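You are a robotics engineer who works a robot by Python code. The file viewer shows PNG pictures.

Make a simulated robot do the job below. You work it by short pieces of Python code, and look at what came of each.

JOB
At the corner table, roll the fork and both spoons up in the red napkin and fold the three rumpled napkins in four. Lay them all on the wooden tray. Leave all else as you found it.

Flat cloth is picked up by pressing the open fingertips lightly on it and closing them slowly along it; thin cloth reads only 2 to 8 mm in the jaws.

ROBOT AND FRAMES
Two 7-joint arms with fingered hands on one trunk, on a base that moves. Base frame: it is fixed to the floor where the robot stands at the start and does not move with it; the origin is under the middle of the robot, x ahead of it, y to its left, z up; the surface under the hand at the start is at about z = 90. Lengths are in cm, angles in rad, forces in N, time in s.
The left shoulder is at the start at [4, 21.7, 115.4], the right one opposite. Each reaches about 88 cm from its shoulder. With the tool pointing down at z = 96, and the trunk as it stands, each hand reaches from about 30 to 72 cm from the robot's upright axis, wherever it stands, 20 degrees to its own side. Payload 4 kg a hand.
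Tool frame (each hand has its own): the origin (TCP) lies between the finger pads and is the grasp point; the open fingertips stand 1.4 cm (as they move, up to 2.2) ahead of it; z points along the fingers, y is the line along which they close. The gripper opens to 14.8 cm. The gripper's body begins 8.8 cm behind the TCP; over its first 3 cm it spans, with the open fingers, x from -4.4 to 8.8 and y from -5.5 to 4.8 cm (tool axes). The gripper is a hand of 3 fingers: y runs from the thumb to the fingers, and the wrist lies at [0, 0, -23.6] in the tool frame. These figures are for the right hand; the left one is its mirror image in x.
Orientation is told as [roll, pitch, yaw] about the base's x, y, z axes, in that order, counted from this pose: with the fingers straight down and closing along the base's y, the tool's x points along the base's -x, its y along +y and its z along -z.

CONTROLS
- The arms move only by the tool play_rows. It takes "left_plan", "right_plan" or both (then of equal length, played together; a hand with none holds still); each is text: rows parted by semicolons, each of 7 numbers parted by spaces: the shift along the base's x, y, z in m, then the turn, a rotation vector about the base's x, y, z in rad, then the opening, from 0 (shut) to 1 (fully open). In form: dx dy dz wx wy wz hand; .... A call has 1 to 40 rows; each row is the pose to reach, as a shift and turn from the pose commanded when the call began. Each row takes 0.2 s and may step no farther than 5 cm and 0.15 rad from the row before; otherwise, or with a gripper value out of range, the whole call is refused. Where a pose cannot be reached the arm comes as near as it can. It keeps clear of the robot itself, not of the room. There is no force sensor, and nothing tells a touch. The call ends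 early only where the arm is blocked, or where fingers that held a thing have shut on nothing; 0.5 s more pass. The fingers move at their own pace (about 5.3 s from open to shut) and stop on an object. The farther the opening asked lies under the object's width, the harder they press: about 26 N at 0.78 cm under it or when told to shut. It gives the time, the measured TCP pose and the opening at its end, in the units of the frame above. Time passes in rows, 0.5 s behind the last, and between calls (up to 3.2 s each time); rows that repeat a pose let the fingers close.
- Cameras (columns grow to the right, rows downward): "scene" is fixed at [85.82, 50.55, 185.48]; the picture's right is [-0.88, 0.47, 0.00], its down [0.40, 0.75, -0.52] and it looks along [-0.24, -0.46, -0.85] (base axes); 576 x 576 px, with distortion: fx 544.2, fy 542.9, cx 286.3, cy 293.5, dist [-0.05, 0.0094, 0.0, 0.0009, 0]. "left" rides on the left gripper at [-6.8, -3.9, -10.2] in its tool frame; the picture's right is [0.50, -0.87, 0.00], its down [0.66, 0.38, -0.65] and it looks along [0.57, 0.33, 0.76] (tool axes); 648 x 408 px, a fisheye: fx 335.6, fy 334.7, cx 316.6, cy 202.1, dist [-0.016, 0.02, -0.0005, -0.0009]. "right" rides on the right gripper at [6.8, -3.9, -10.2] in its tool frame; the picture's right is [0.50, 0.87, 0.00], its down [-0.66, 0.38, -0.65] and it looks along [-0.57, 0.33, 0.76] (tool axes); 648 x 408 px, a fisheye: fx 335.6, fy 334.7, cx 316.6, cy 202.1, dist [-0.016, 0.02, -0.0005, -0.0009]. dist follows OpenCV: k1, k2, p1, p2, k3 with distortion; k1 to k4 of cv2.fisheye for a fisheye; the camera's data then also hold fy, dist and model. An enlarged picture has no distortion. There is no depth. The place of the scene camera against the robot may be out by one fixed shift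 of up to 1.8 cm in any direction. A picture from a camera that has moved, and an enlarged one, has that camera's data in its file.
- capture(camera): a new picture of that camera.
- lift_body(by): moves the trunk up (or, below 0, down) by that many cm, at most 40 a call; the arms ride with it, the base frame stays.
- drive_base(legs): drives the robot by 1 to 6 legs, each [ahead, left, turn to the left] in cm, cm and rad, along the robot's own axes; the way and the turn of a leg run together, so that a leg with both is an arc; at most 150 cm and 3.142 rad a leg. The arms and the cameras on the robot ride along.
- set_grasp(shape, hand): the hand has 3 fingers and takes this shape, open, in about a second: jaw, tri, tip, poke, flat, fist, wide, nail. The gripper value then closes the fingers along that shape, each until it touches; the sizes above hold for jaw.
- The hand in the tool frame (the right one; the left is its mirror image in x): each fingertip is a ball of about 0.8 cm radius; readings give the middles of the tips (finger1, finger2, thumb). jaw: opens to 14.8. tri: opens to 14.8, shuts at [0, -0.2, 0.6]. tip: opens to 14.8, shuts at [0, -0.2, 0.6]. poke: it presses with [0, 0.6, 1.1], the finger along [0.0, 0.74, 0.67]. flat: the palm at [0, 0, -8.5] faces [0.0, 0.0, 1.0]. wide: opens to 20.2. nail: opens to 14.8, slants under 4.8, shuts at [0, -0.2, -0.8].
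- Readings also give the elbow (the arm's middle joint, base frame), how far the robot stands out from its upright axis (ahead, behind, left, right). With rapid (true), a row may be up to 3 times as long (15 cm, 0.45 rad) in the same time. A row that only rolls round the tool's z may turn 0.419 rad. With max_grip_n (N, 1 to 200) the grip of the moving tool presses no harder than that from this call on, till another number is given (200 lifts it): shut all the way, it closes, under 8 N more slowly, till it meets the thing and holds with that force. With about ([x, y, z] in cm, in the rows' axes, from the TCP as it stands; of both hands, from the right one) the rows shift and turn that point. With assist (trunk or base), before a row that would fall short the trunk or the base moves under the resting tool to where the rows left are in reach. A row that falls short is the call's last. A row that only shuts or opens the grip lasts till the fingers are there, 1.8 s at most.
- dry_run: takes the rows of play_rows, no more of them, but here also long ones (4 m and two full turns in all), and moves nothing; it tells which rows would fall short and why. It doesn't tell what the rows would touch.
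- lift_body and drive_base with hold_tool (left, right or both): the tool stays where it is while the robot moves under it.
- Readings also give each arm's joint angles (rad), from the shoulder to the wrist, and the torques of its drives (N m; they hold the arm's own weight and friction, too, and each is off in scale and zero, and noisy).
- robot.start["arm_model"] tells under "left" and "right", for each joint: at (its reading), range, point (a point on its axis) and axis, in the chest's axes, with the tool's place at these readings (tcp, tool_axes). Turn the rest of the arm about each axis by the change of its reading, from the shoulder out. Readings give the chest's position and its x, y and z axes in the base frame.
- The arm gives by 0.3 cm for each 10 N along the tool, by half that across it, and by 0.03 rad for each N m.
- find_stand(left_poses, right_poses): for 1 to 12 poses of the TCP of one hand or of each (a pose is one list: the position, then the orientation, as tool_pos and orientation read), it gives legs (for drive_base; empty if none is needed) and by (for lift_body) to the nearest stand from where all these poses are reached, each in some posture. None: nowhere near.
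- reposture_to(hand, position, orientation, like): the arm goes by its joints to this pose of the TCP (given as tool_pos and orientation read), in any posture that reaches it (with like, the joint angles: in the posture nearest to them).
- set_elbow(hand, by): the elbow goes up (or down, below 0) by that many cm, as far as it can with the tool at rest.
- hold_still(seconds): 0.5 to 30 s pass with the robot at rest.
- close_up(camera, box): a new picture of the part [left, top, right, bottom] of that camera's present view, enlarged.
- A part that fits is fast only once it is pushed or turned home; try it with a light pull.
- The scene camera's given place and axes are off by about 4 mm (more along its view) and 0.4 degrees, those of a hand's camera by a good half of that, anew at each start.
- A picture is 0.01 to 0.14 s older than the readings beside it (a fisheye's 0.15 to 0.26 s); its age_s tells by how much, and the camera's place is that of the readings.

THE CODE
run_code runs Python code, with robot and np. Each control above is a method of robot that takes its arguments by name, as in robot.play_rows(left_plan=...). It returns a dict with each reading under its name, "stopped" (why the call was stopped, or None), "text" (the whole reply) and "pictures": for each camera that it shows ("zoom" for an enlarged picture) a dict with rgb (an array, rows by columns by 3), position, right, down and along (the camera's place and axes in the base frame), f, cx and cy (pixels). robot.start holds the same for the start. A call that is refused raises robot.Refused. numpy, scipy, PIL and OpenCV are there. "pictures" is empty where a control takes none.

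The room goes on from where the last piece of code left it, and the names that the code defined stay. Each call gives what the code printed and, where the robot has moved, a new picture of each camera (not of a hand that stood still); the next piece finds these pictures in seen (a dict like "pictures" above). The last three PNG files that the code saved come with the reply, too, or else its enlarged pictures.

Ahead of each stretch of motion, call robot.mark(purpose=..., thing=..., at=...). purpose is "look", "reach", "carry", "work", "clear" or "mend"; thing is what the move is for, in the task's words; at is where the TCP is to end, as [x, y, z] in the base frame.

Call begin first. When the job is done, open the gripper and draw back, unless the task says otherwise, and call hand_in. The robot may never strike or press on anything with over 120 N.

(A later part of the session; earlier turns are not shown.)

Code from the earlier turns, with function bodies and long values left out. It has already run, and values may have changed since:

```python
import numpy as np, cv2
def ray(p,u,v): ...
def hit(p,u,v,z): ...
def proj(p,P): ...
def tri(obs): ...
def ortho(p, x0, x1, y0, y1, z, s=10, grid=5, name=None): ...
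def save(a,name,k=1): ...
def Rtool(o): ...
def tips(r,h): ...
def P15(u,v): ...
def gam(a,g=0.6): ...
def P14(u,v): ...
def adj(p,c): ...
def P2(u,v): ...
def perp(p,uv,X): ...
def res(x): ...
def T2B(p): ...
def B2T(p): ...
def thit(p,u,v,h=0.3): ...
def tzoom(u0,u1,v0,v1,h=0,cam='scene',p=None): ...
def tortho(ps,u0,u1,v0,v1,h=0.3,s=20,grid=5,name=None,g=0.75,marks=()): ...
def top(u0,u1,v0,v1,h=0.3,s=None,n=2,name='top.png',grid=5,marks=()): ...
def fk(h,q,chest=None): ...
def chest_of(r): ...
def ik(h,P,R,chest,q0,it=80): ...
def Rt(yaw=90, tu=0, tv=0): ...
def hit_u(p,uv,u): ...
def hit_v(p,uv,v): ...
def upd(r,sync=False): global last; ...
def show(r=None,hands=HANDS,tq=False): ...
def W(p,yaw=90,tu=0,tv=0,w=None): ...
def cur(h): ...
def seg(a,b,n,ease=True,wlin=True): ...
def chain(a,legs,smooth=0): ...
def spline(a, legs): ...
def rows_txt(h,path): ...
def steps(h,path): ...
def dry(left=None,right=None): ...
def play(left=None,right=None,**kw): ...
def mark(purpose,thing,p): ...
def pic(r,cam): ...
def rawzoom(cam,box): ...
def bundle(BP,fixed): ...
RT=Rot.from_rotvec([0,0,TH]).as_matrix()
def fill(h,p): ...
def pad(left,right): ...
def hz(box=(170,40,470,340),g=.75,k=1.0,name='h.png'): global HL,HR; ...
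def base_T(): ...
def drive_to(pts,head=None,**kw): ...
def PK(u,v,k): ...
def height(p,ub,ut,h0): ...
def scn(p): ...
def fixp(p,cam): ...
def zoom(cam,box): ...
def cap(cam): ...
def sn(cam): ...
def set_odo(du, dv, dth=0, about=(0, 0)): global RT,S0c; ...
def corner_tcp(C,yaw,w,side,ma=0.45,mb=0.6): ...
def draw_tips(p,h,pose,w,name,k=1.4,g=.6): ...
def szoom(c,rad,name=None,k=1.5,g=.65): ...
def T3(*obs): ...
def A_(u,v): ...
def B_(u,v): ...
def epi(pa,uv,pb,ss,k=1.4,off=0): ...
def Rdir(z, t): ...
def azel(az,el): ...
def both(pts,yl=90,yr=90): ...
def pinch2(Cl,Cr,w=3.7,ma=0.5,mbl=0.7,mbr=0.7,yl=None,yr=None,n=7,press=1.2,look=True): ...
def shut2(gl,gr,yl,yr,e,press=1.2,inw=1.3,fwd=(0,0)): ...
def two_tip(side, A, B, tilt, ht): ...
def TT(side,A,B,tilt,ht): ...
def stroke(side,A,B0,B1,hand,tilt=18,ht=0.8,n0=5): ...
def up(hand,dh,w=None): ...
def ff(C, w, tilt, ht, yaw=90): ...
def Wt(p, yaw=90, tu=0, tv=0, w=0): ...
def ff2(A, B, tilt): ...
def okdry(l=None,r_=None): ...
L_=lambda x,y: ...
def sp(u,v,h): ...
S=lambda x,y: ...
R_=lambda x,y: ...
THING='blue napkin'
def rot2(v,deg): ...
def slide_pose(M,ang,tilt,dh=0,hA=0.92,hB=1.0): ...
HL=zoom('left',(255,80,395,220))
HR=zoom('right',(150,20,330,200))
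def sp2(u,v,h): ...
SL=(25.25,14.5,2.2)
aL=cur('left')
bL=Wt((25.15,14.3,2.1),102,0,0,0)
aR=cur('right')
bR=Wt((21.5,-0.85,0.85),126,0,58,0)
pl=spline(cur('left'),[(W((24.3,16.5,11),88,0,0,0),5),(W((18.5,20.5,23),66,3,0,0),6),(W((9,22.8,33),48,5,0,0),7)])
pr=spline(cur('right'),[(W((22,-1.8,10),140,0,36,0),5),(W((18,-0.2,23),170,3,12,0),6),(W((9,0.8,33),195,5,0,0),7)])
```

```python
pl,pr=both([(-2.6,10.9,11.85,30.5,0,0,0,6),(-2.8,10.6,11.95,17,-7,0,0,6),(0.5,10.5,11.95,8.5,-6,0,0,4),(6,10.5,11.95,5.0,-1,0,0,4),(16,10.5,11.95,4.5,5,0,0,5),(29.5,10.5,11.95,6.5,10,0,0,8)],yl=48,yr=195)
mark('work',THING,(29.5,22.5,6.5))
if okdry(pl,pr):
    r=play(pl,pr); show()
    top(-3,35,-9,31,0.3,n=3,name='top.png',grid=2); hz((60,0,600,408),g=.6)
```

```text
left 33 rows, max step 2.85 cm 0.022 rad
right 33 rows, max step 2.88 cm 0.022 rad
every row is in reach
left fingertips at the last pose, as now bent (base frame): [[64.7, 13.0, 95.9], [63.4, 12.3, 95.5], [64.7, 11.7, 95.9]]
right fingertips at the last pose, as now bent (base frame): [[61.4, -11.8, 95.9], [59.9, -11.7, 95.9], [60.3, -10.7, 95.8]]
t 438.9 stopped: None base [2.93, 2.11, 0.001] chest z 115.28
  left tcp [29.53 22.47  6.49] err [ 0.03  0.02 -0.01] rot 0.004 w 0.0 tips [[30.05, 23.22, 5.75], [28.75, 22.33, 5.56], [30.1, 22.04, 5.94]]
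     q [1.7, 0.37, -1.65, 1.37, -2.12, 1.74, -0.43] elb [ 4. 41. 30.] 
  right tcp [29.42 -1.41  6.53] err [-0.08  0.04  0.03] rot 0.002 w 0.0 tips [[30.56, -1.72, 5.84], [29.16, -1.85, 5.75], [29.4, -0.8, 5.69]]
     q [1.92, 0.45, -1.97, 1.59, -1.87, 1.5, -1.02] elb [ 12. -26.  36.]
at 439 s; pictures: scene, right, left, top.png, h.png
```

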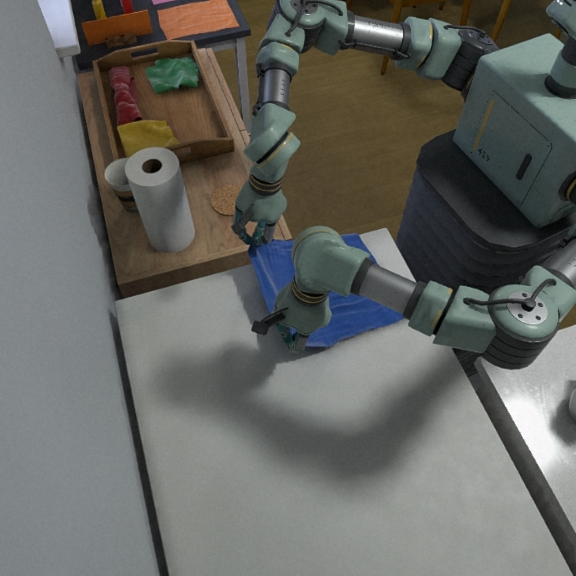

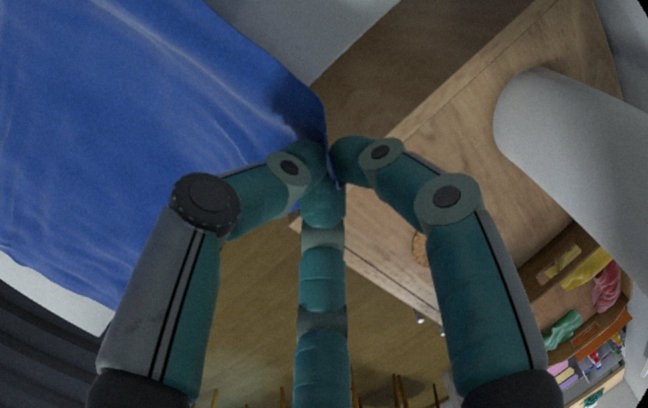

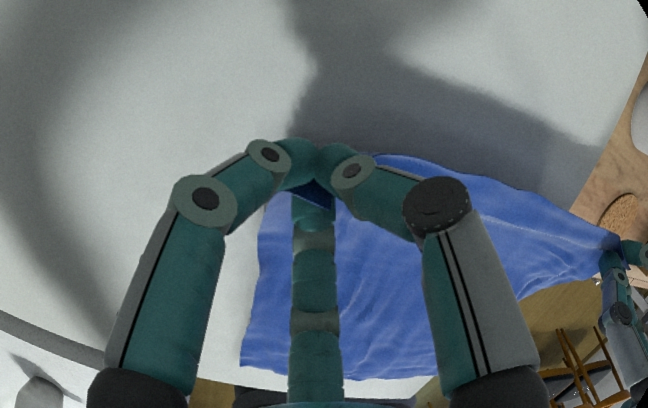

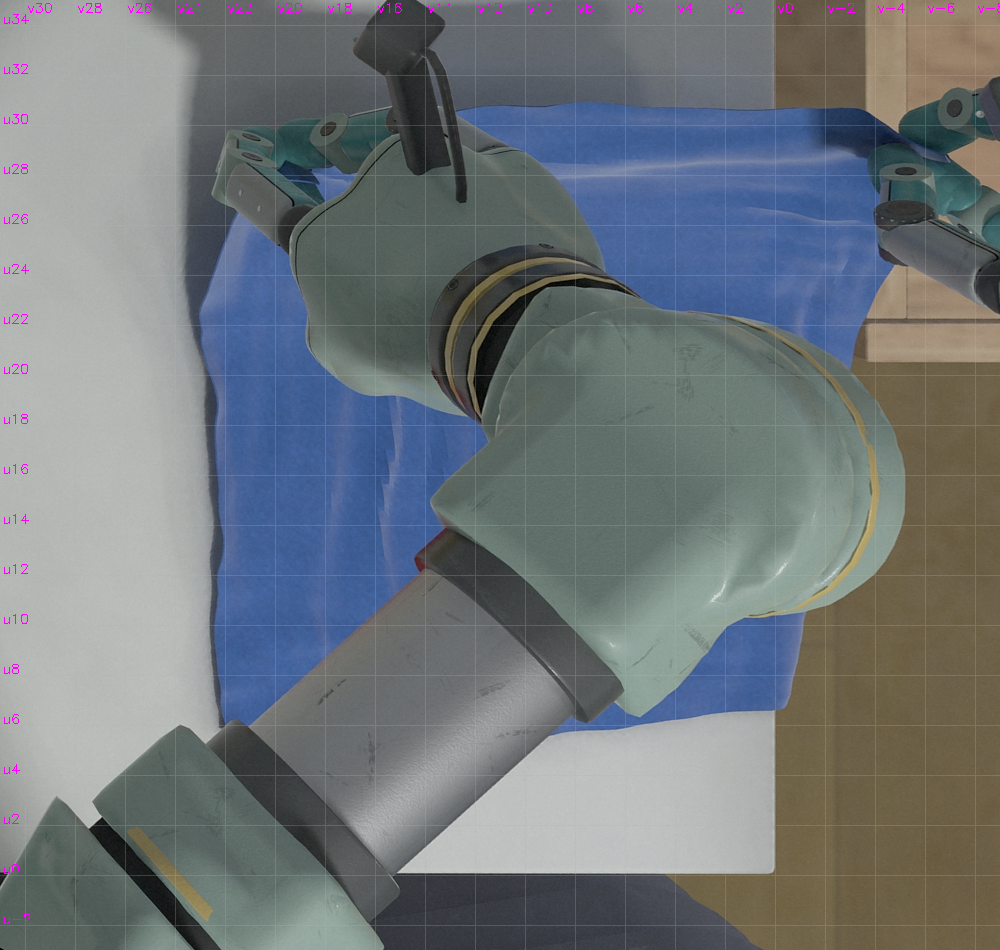

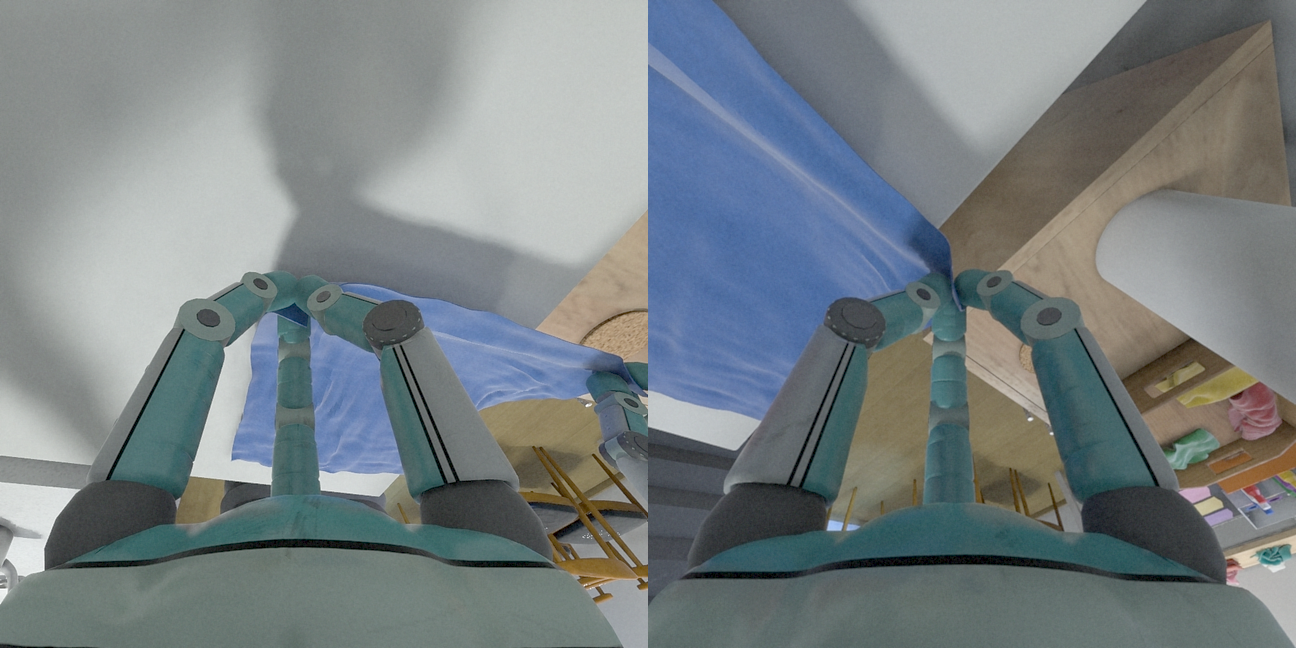

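```python
ZB=szoom((16,21,0),10,name='y.png',k=1.6,g=.6)
HL=zoom('left',(200,180,400,390)); save(gam(HL['rgb'],.6),'hl.png',1.4)
ZB2=szoom((8,0,0),6,name='y2.png',k=1.2,g=.6)
```

```text
at 439 s; pictures: y.png, hl.png, y2.png
```

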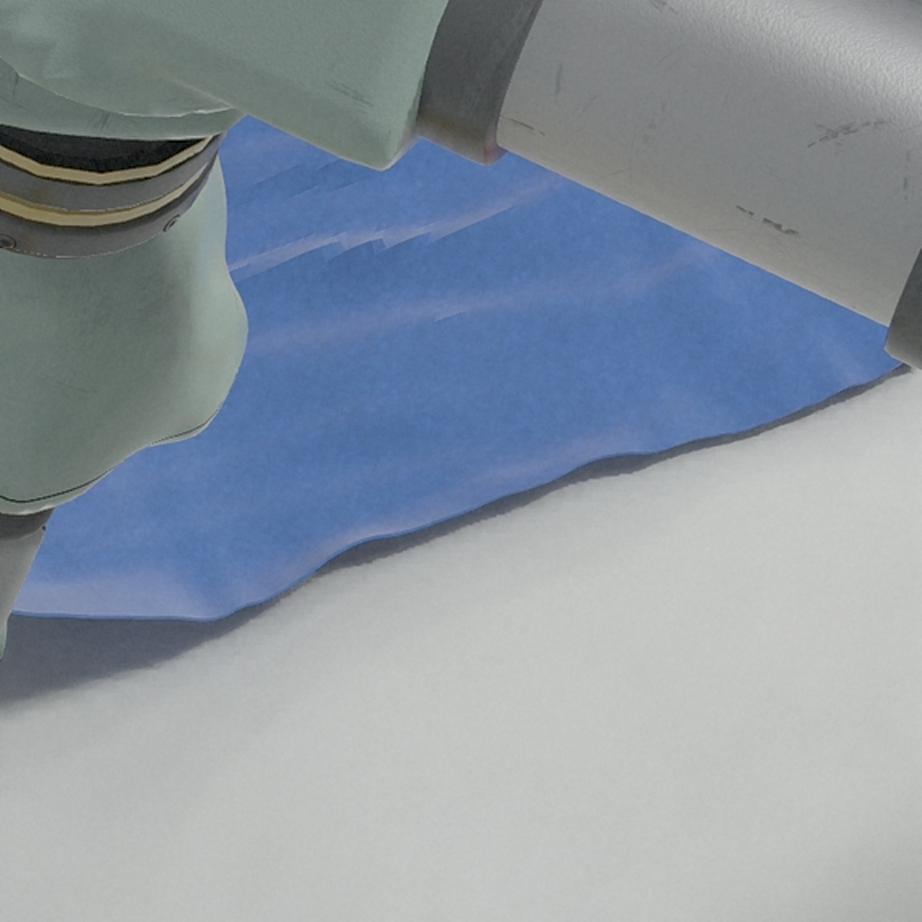

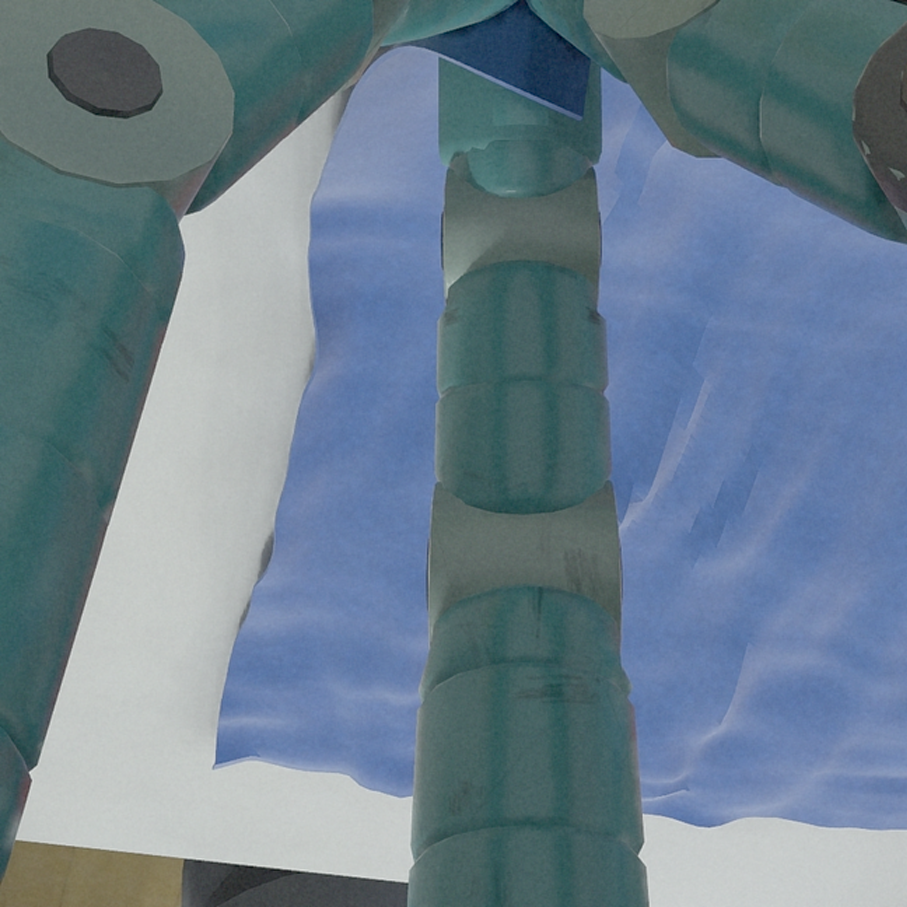

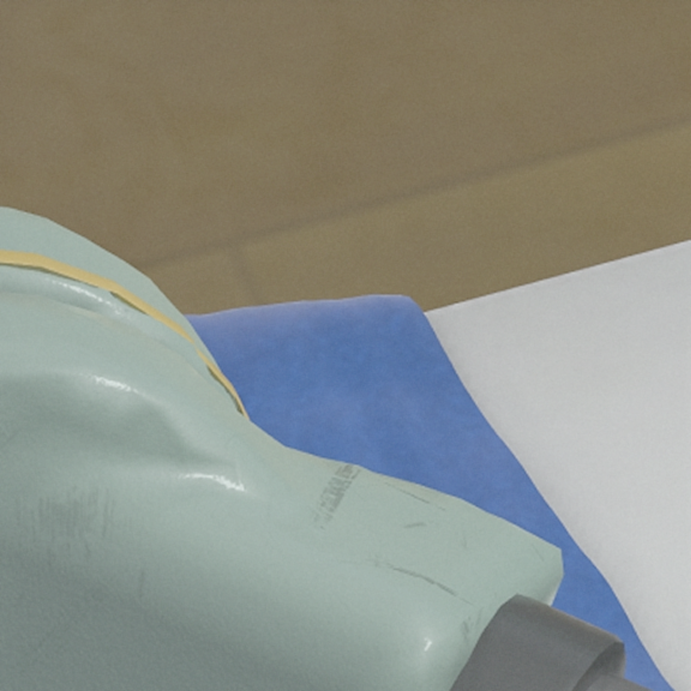

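```python
K=[((27,22.2,9.8),(27.3,-1.7,9.8),11,3),((22,21.6,12.2),(22.6,-2.3,12.2),12,3),((16,21.1,11.6),(16.7,-2.8,11.6),13,4),((11,20.7,8.4),(11.7,-3.2,8.4),14,4),((8.3,20.5,4.8),(9.0,-3.4,4.8),14,4)]
pl=spline(cur('left'),[(W(a,48,tu,0,0),n) for a,b,tu,n in K]); pr=spline(cur('right'),[(W(b,195,tu,0,0),n) for a,b,tu,n in K])
mark('work',THING,(7.6,20.5,2.4))
if okdry(pl,pr):
    r=play(pl,pr); show()
    top(-1,23,-10,26,0.5,n=3,name='top.png',grid=2); hz((60,0,600,408),g=.6)
```

```text
left 18 rows, max step 2.06 cm 0.006 rad
right 18 rows, max step 1.96 cm 0.006 rad
every row is in reach
left fingertips at the last pose, as now bent (base frame): [[43.5, 14.4, 94.2], [42.2, 13.7, 93.8], [43.5, 13.1, 94.3]]
right fingertips at the last pose, as now bent (base frame): [[40.9, -10.5, 94.3], [39.4, -10.3, 94.1], [39.9, -9.4, 94.1]]
t 443.1 stopped: None base [2.93, 2.11, 0.001] chest z 115.29
  left tcp [ 8.31 20.51  4.79] err [ 0.01  0.01 -0.01] rot 0.004 w 0.0 tips [[8.88, 21.25, 4.09], [7.59, 20.36, 3.81], [8.92, 20.07, 4.28]]
     q [1.67, 0.61, -1.59, 2.35, -2.33, 1.87, 0.26] elb [-1. 48. 28.] 
  right tcp [ 8.94 -3.37  4.84] err [-0.06  0.03  0.04] rot 0.005 w 0.0 tips [[10.13, -3.68, 4.22], [8.73, -3.8, 4.05], [8.98, -2.76, 4.0]]
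     q [1.98, 0.52, -1.94, 2.44, -2.14, 1.56, -0.23] elb [ 11. -29.  38.]
at 443 s; pictures: scene, right, left, top.png, h.png
```

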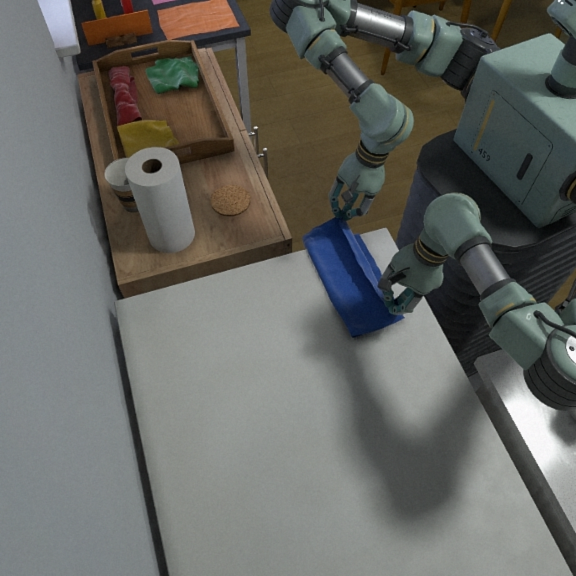

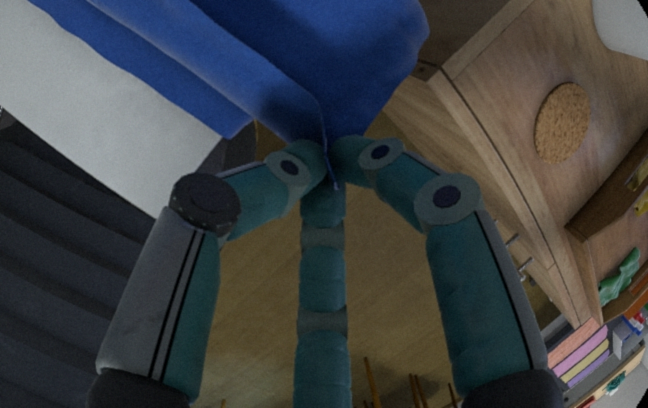

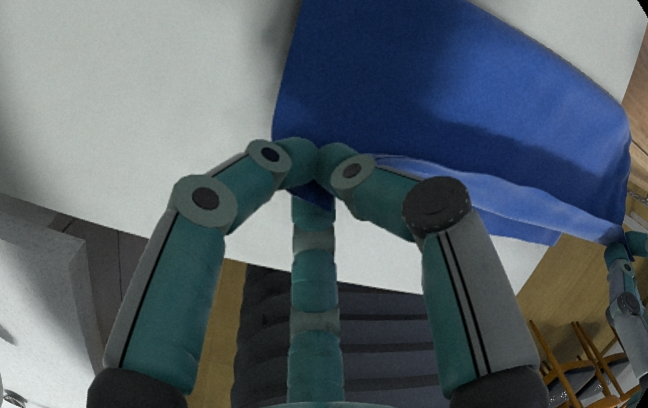

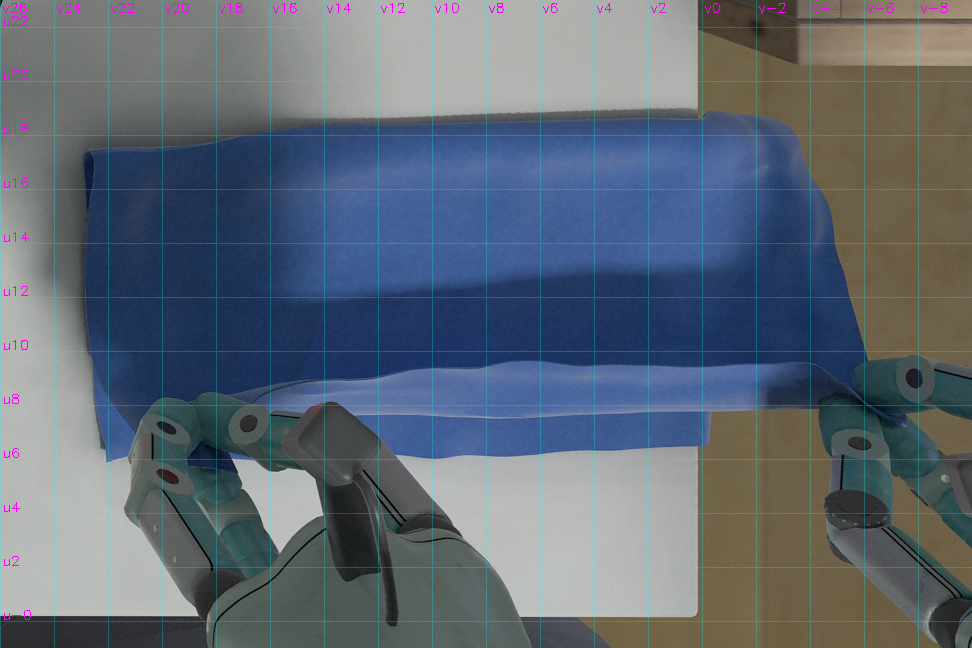

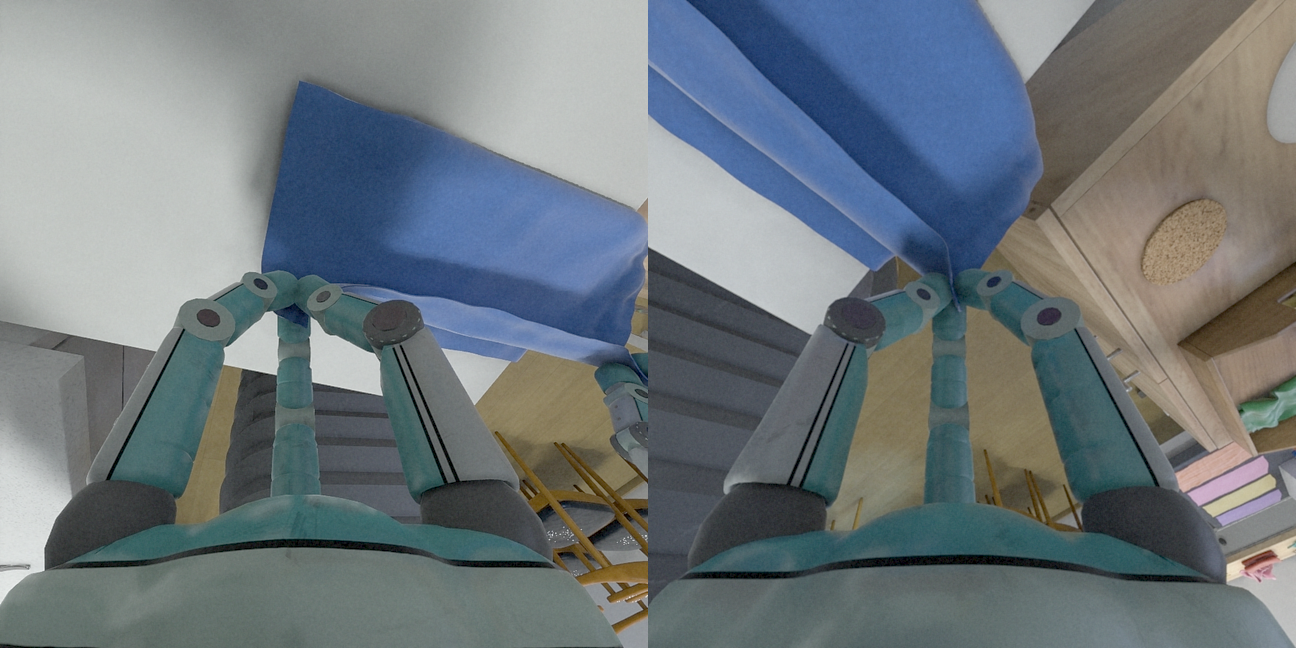

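```python
pl=seg(cur('left'),Wt((7.3,20.7,2.4),48,30,0,0),5); pr=seg(cur('right'),Wt((8.0,-3.2,2.2),195,30,0,0),5)
pl2=spline(pl[-1],[(Wt((6.3,20.8,3.2),48,30,0,2.4),4),(Wt((5,22,6.5),55,24,0,4),3)])
pr2=spline(pr[-1],[(Wt((7.0,-3.3,2.8),195,30,0,2.4),4),(Wt((6,-5,6.5),185,24,0,4),3)])
if okdry(pl+pl2,pr+pr2):
    r=play(pl,pr); mark('clear',THING,(5,22,7)); r=play(pl2,pr2); show()
    top(-1,23,-10,26,0.5,n=3,name='top.png',grid=2); hz((60,0,600,408),g=.6)
```

```text
left 12 rows, max step 1.62 cm 0.072 rad
right 12 rows, max step 1.87 cm 0.072 rad
left hand would fall short: row 4, 5, 6, 7, 8, 9, 10, 11, 12 (row 4: joint 4 at its end (1 is at the shoulder); short by 0.5 cm and 0.07 rad; the last pose is in reach with the trunk moved by -10.0 cm; with assist the robot looks for a place from which the rows are in reach)
right hand would fall short: row 3, 4, 5, 6, 7, 8, 9, 10, 11, 12 (row 3: joint 4 at its end (1 is at the shoulder); short by 0.8 cm and 0.07 rad; the last pose is in reach with the trunk moved by -15.0 cm; with assist the robot looks for a place from which the rows are in reach)
left fingertips at the last pose, as now bent (base frame): [[40.3, 16.5, 96.5], [39.2, 15.6, 96.0], [40.4, 15.2, 96.7]]
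right fingertips at the last pose, as now bent (base frame): [[37.4, -11.7, 96.7], [36.1, -11.3, 96.3], [36.6, -10.5, 96.4]]
at 443 s; pictures: scene
```

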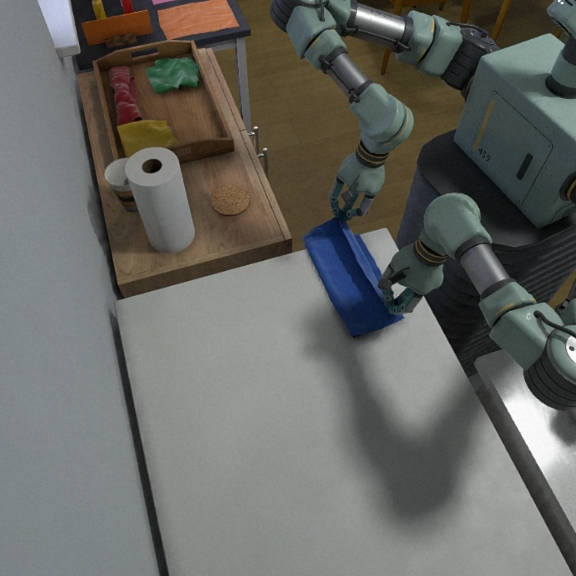

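```python
show()
for tu in (18,16,14,12):
    pl=seg(cur('left'),Wt((7.4,20.7,2.0),48,tu,0,0),5); pr=seg(cur('right'),Wt((8.1,-3.2,1.9),195,tu,0,0),5)
    pl2=spline(pl[-1],[(Wt((6.5,20.8,2.8),48,tu-3,0,2.4),4),(Wt((6,22,6.5),55,tu-6,0,4),3)])
    pr2=spline(pr[-1],[(Wt((7.2,-3.3,2.6),195,tu-3,0,2.4),4),(Wt((7,-5,6.5),185,tu-6,0,4),3)])
    if okdry(pl+pl2,pr+pr2):
        print('tu',tu)
        r=play(pl,pr); mark('clear',THING,(6,22,7)); r=play(pl2,pr2); show()
        top(-1,23,-10,26,0.5,n=3,name='top.png',grid=2); hz((60,0,600,408),g=.6)
        break
```

```text
t 443.1 stopped: None base [2.93, 2.11, 0.001] chest z 115.29
  left tcp [ 8.31 20.51  4.79] err [ 0.01  0.01 -0.01] rot 0.004 w 0.0 tips [[8.88, 21.25, 4.09], [7.59, 20.36, 3.81], [8.92, 20.07, 4.28]]
     q [1.67, 0.61, -1.59, 2.35, -2.33, 1.87, 0.26] elb [-1. 48. 28.] 
  right tcp [ 8.94 -3.37  4.84] err [-0.06  0.03  0.04] rot 0.005 w 0.0 tips [[10.13, -3.68, 4.22], [8.73, -3.8, 4.05], [8.98, -2.76, 4.0]]
     q [1.98, 0.52, -1.94, 2.44, -2.14, 1.56, -0.23] elb [ 11. -29.  38.] 
left 12 rows, max step 1.72 cm 0.044 rad
right 12 rows, max step 1.90 cm 0.061 rad
every row is in reach
left fingertips at the last pose, as now bent (base frame): [[41.2, 16.3, 96.4], [40.0, 15.5, 96.1], [41.4, 15.1, 96.6]]
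right fingertips at the last pose, as now bent (base frame): [[38.4, -11.9, 96.5], [37.0, -11.5, 96.4], [37.6, -10.6, 96.4]]
tu 18
t 446.7 stopped: None base [2.93, 2.11, 0.001] chest z 115.32
  left tcp [ 5.86 22.05  7.05] err [-0.01  0.05 -0.04] rot 0.003 w 3.96 tips [[6.18, 24.88, 6.49], [3.51, 20.95, 5.9], [8.21, 20.42, 6.91]]
     q [1.7, 0.66, -1.52, 2.4, -2.24, 1.94, 0.34] elb [-2. 50. 30.] 
  right tcp [ 6.84 -4.99  7.1 ] err [-0.03  0.01  0.01] rot 0.006 w 4.05 tips [[9.47, -6.24, 6.97], [4.69, -6.62, 6.04], [6.81, -2.19, 6.42]]
     q [2.02, 0.58, -1.87, 2.5, -2.04, 1.6, -0.09] elb [ 10. -31.  39.]
at 447 s; pictures: scene, right, left, top.png, h.png
```

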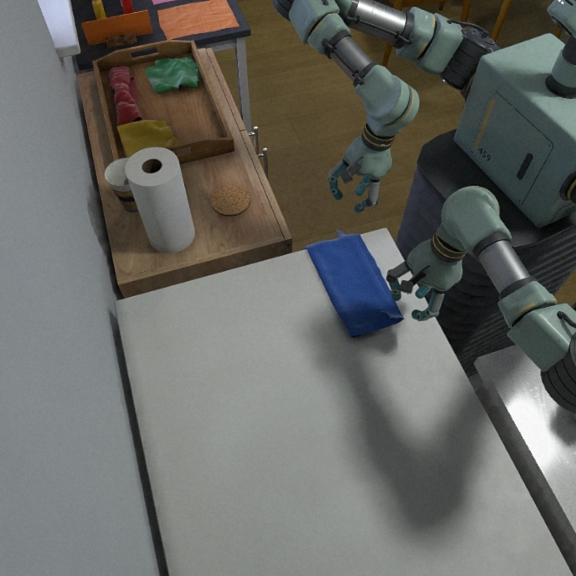

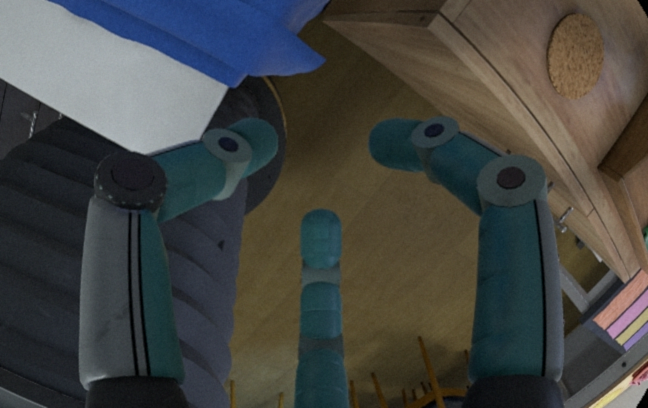

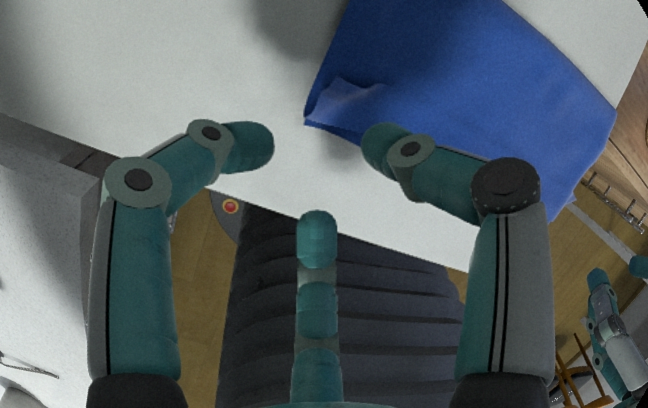

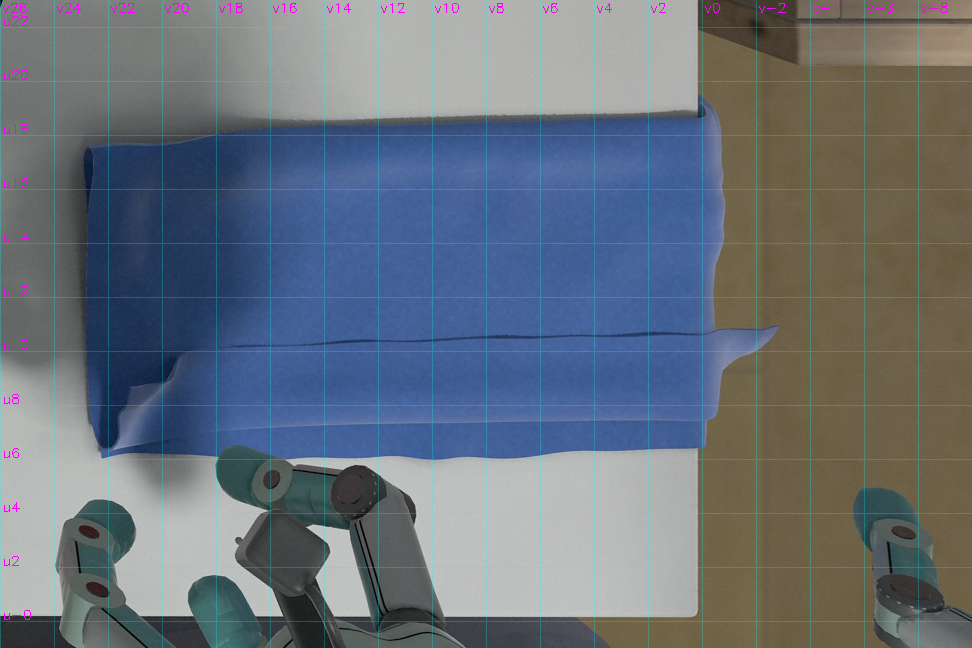

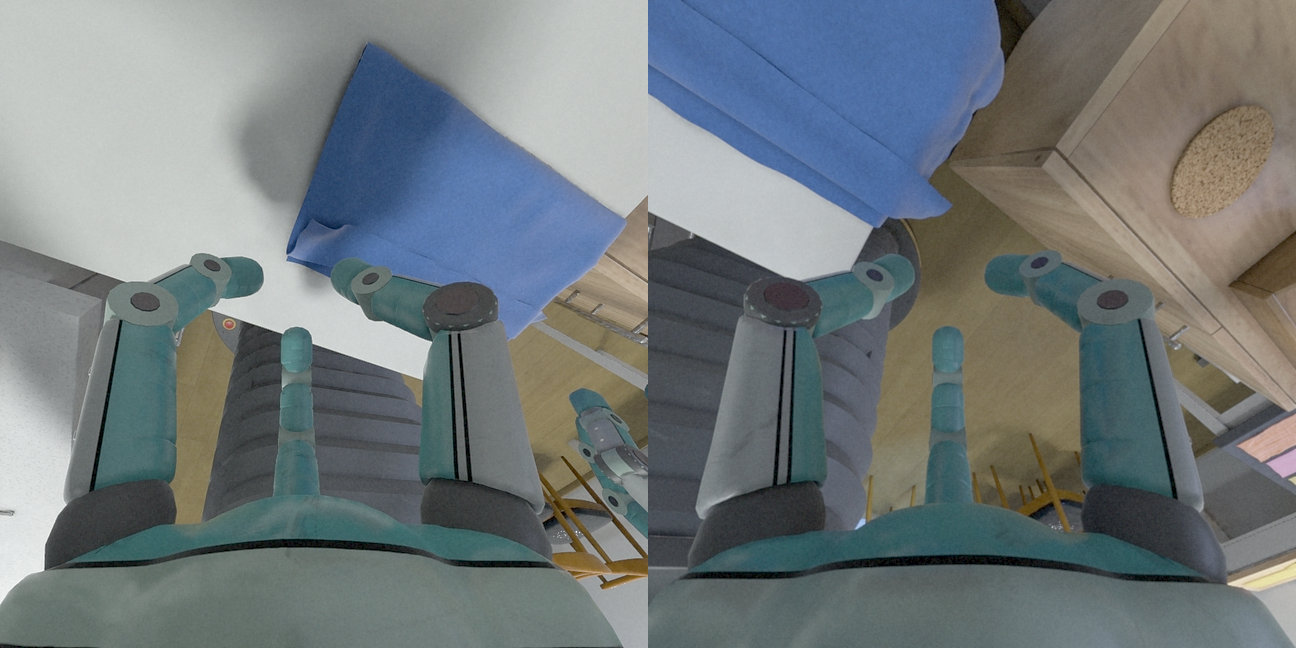

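```python
def tipat(X,w=4.0,yaw=30,tu=12):
    # pose of the left hand whose inner (near) finger tip is at X
    P,R,_=W((0,0,0),yaw,tu,0,w); rho=0.8+w/2
    cands=[np.array([s*0.866*rho,rho/2,0.6]) for s in (1,-1)]
    off=min((RT.T@(R@c) for c in cands),key=lambda o:o[0])
    return (T2B(np.array(X)-off),R,w)
mark('mend',THING,(15,22,2.5))
p1=spline(cur('left'),[(tipat((11.5,20.3,4.2)),5)]); p1+=seg(p1[-1],tipat((12.5,19.6,0.72)),4)
p1+=seg(p1[-1],tipat((12.5,22.4,0.72)),5)
p1+=spline(p1[-1],[(tipat((12.4,22.9,1.9)),2),(tipat((12.0,24.0,1.45)),2)])
q1=spline(cur('right'),[(Wt((9,-8,7),160,5,25,4.5),8),(Wt((11.5,-7,3.5),124,0,55,5),len(p1)-8)])
if okdry(p1,q1):
    r=play(p1,q1); show()
    top(-1,23,-8,28,0.5,n=3,name='top.png',grid=2); hz((100,0,540,408),g=.6)
```

```text
left 18 rows, max step 1.72 cm 0.087 rad
right 18 rows, max step 0.69 cm 0.085 rad
every row is in reach
left fingertips at the last pose, as now bent (base frame): [[51.5, 18.3, 92.4], [47.1, 16.6, 91.5], [50.8, 13.5, 92.4]]
right fingertips at the last pose, as now bent (base frame): [[41.5, -15.5, 91.3], [39.3, -12.8, 94.6], [44.1, -13.4, 94.9]]
t 451.5 stopped: None base [2.93, 2.11, 0.001] chest z 115.32
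  left tcp [14.63 23.93  2.58] err [ 0.02 -0.07 -0.04] rot 0.001 w 3.9 tips [[16.1, 26.42, 2.26], [12.06, 24.0, 1.38], [16.1, 21.5, 2.26]]
     q [1.67, 0.66, -1.69, 2.09, -2.26, 1.71, -0.27] elb [-2. 50. 28.] 
  right tcp [11.45 -7.46  3.83] err [-0.05  0.03 -0.01] rot 0.004 w 4.98 tips [[11.71, -8.89, 0.7], [8.55, -6.13, 4.65], [14.24, -5.9, 4.95]]
     q [1.38, 1.3, -1.64, 2.21, -1.24, 0.72, -0.11] elb [ -4. -50.  23.]
at 451 s; pictures: scene, right, left, top.png, h.png
```

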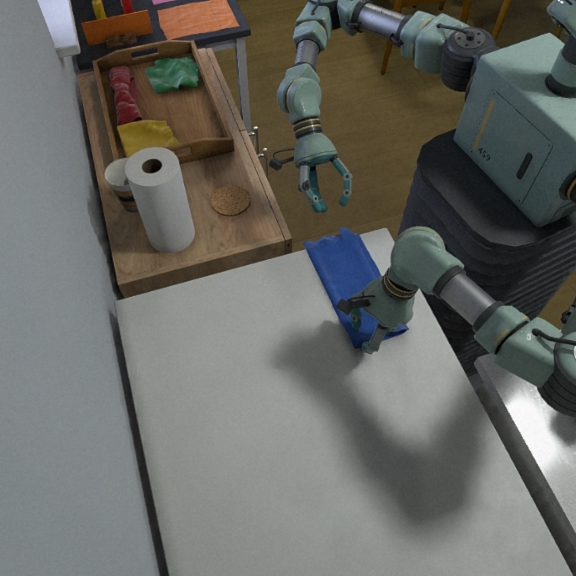

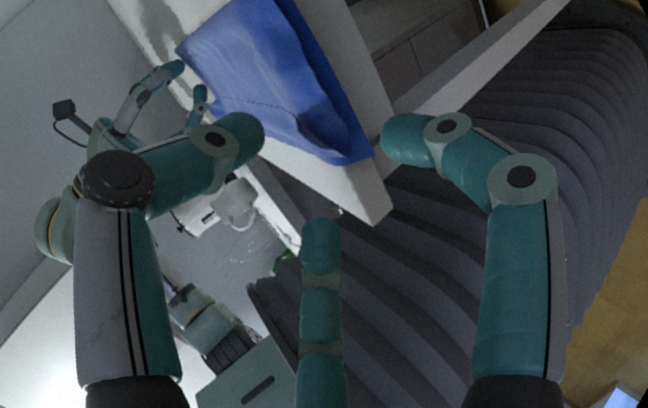

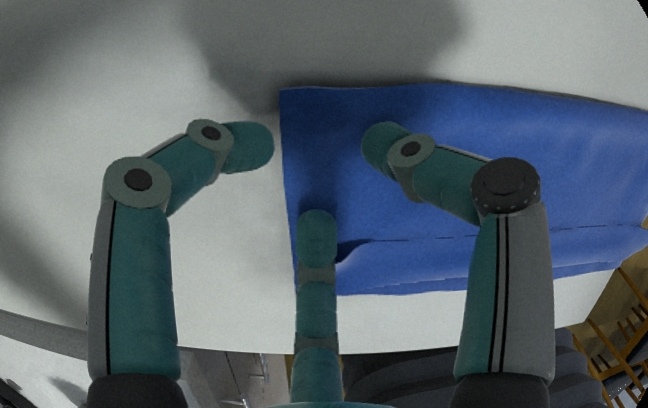

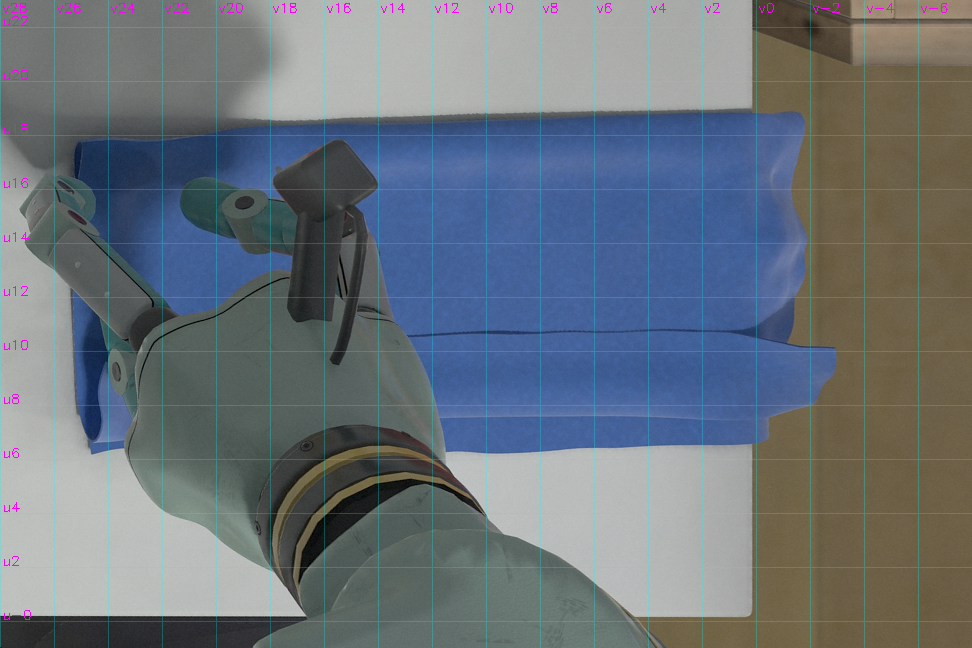

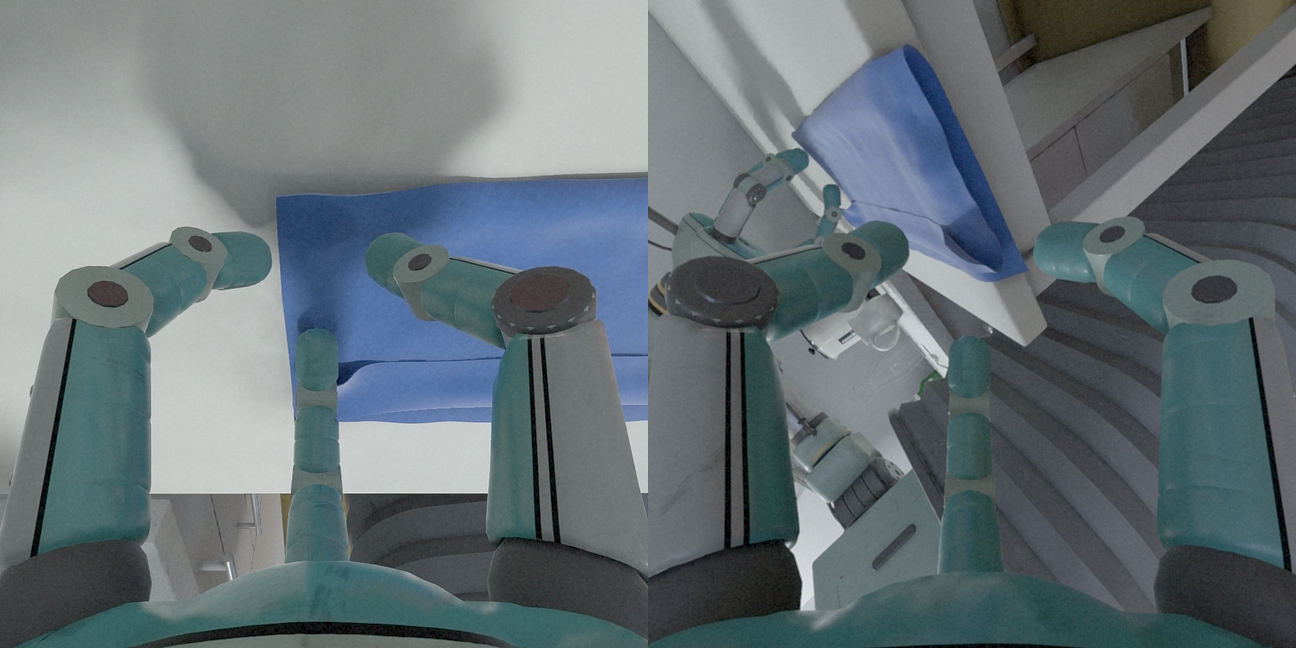

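```python
def thumbat(X,w=4.0,yaw=75,tu=-16,tv=0):
    P,R,_=W((0,0,0),yaw,tu,tv,w); rho=0.8+w/2
    return (T2B(np.array(X)-RT.T@(R@np.array([0,-rho,0.6]))),R,w)
p1=spline(cur('left'),[(thumbat((15,23.2,3.0),yaw=50,tu=0),4),(thumbat((12.6,23.9,1.9),yaw=72,tu=-18),4),(thumbat((11.6,24.0,1.15),yaw=75,tu=-20),2)])
p2=spline(p1[-1],[(thumbat((8.6,24.0,1.15),tu=-20),3),(thumbat((6.6,23.0,1.3),tu=-20),3),(thumbat((6.3,18,1.35),tu=-20),4)])
if okdry(p1+p2):
    r=play(left=p1+p2); show(hands=('left',))
    top(-1,23,-8,28,0.5,n=3,name='top.png',grid=2); hz((100,0,540,408),g=.6)
```

```text
left 20 rows, max step 1.68 cm 0.124 rad
every row is in reach
left fingertips at the last pose, as now bent (base frame): [[37.9, 15.4, 92.6], [36.0, 11.1, 93.0], [40.5, 11.6, 91.4]]
t 456.6 stopped: None base [2.93, 2.11, 0.001] chest z 115.32
  left tcp [ 4.   18.67  2.82] err [ 0.03 -0.06 -0.02] rot 0.005 w 3.9 tips [[3.04, 21.39, 2.52], [1.89, 16.76, 2.9], [6.31, 17.92, 1.31]]
     q [1.57, 0.5, -1.57, 1.98, -1.92, 2.03, 0.4] elb [ 2. 45. 25.]
at 457 s; pictures: scene, left, top.png, h.png
```

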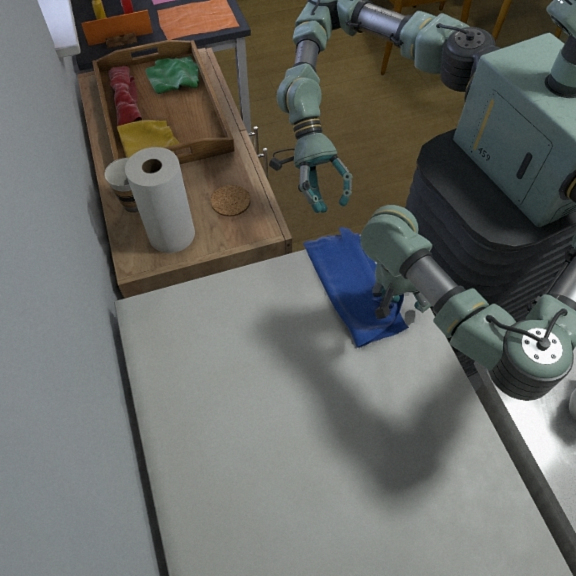

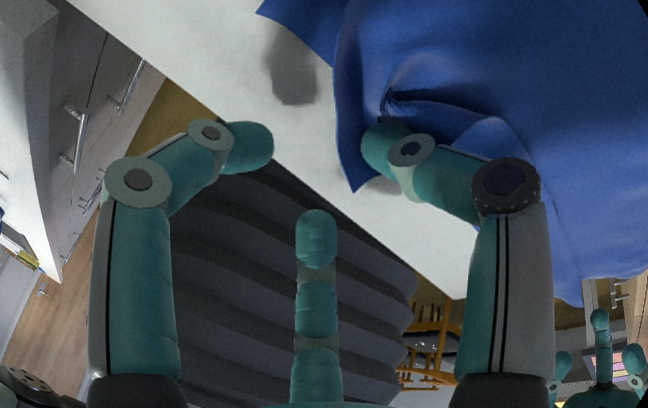

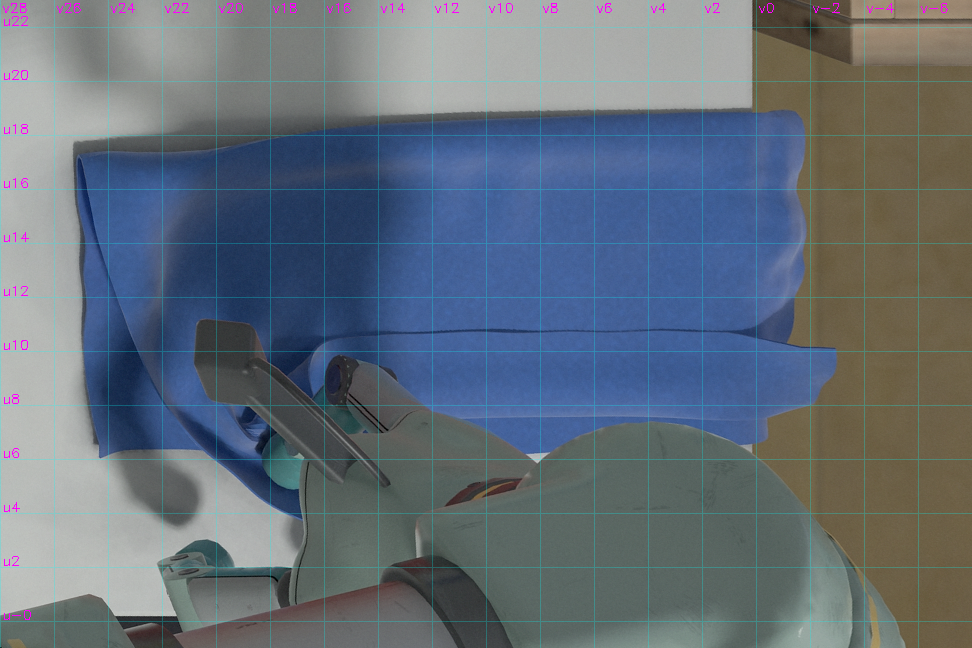

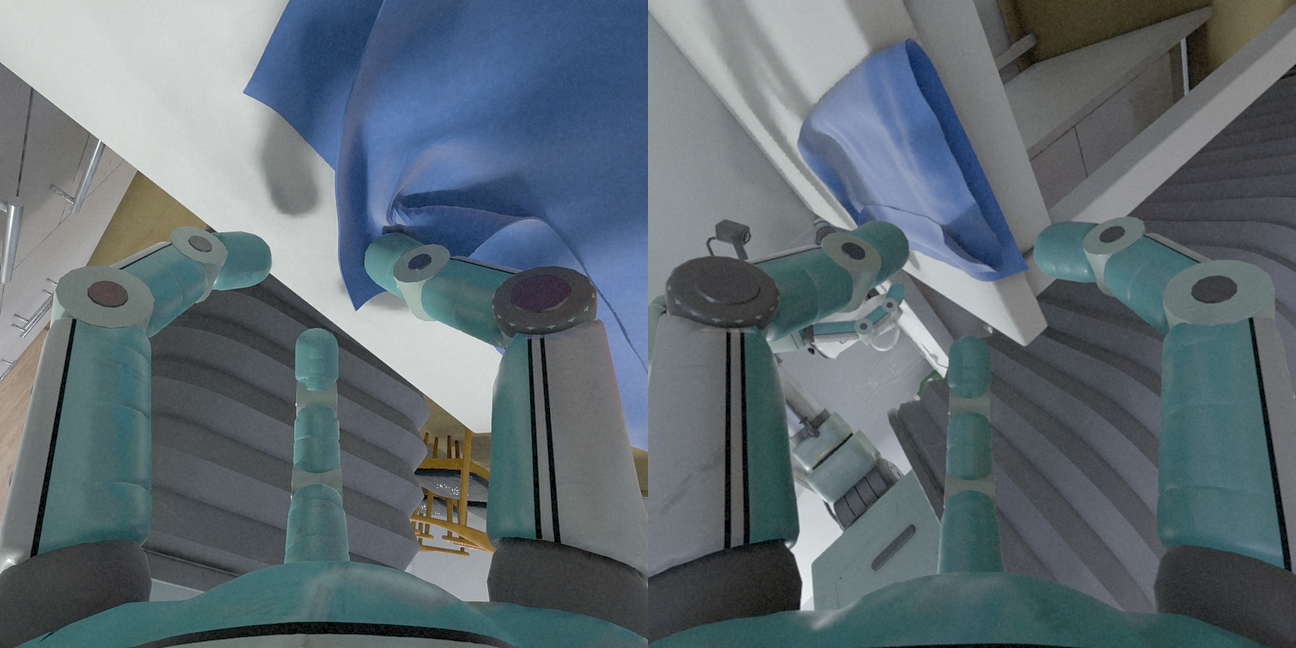

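```python
HL=zoom('left',(300,40,560,260)); save(gam(HL['rgb'],.55),'hl.png',1.4)
ZB=szoom((8,19,1),7,name='y.png',k=1.5,g=.55)
print(np.round(thit(HL,*proj(HL,T2B((6.31,17.92,0.5)))[0],0.5),2),(proj(HL,T2B((6.31,17.92,0.5)))[0]*1.4).round())
```

```text
[ 6.31 17.92  0.5 ] [223. 457.]
at 457 s; pictures: hl.png, y.png
```

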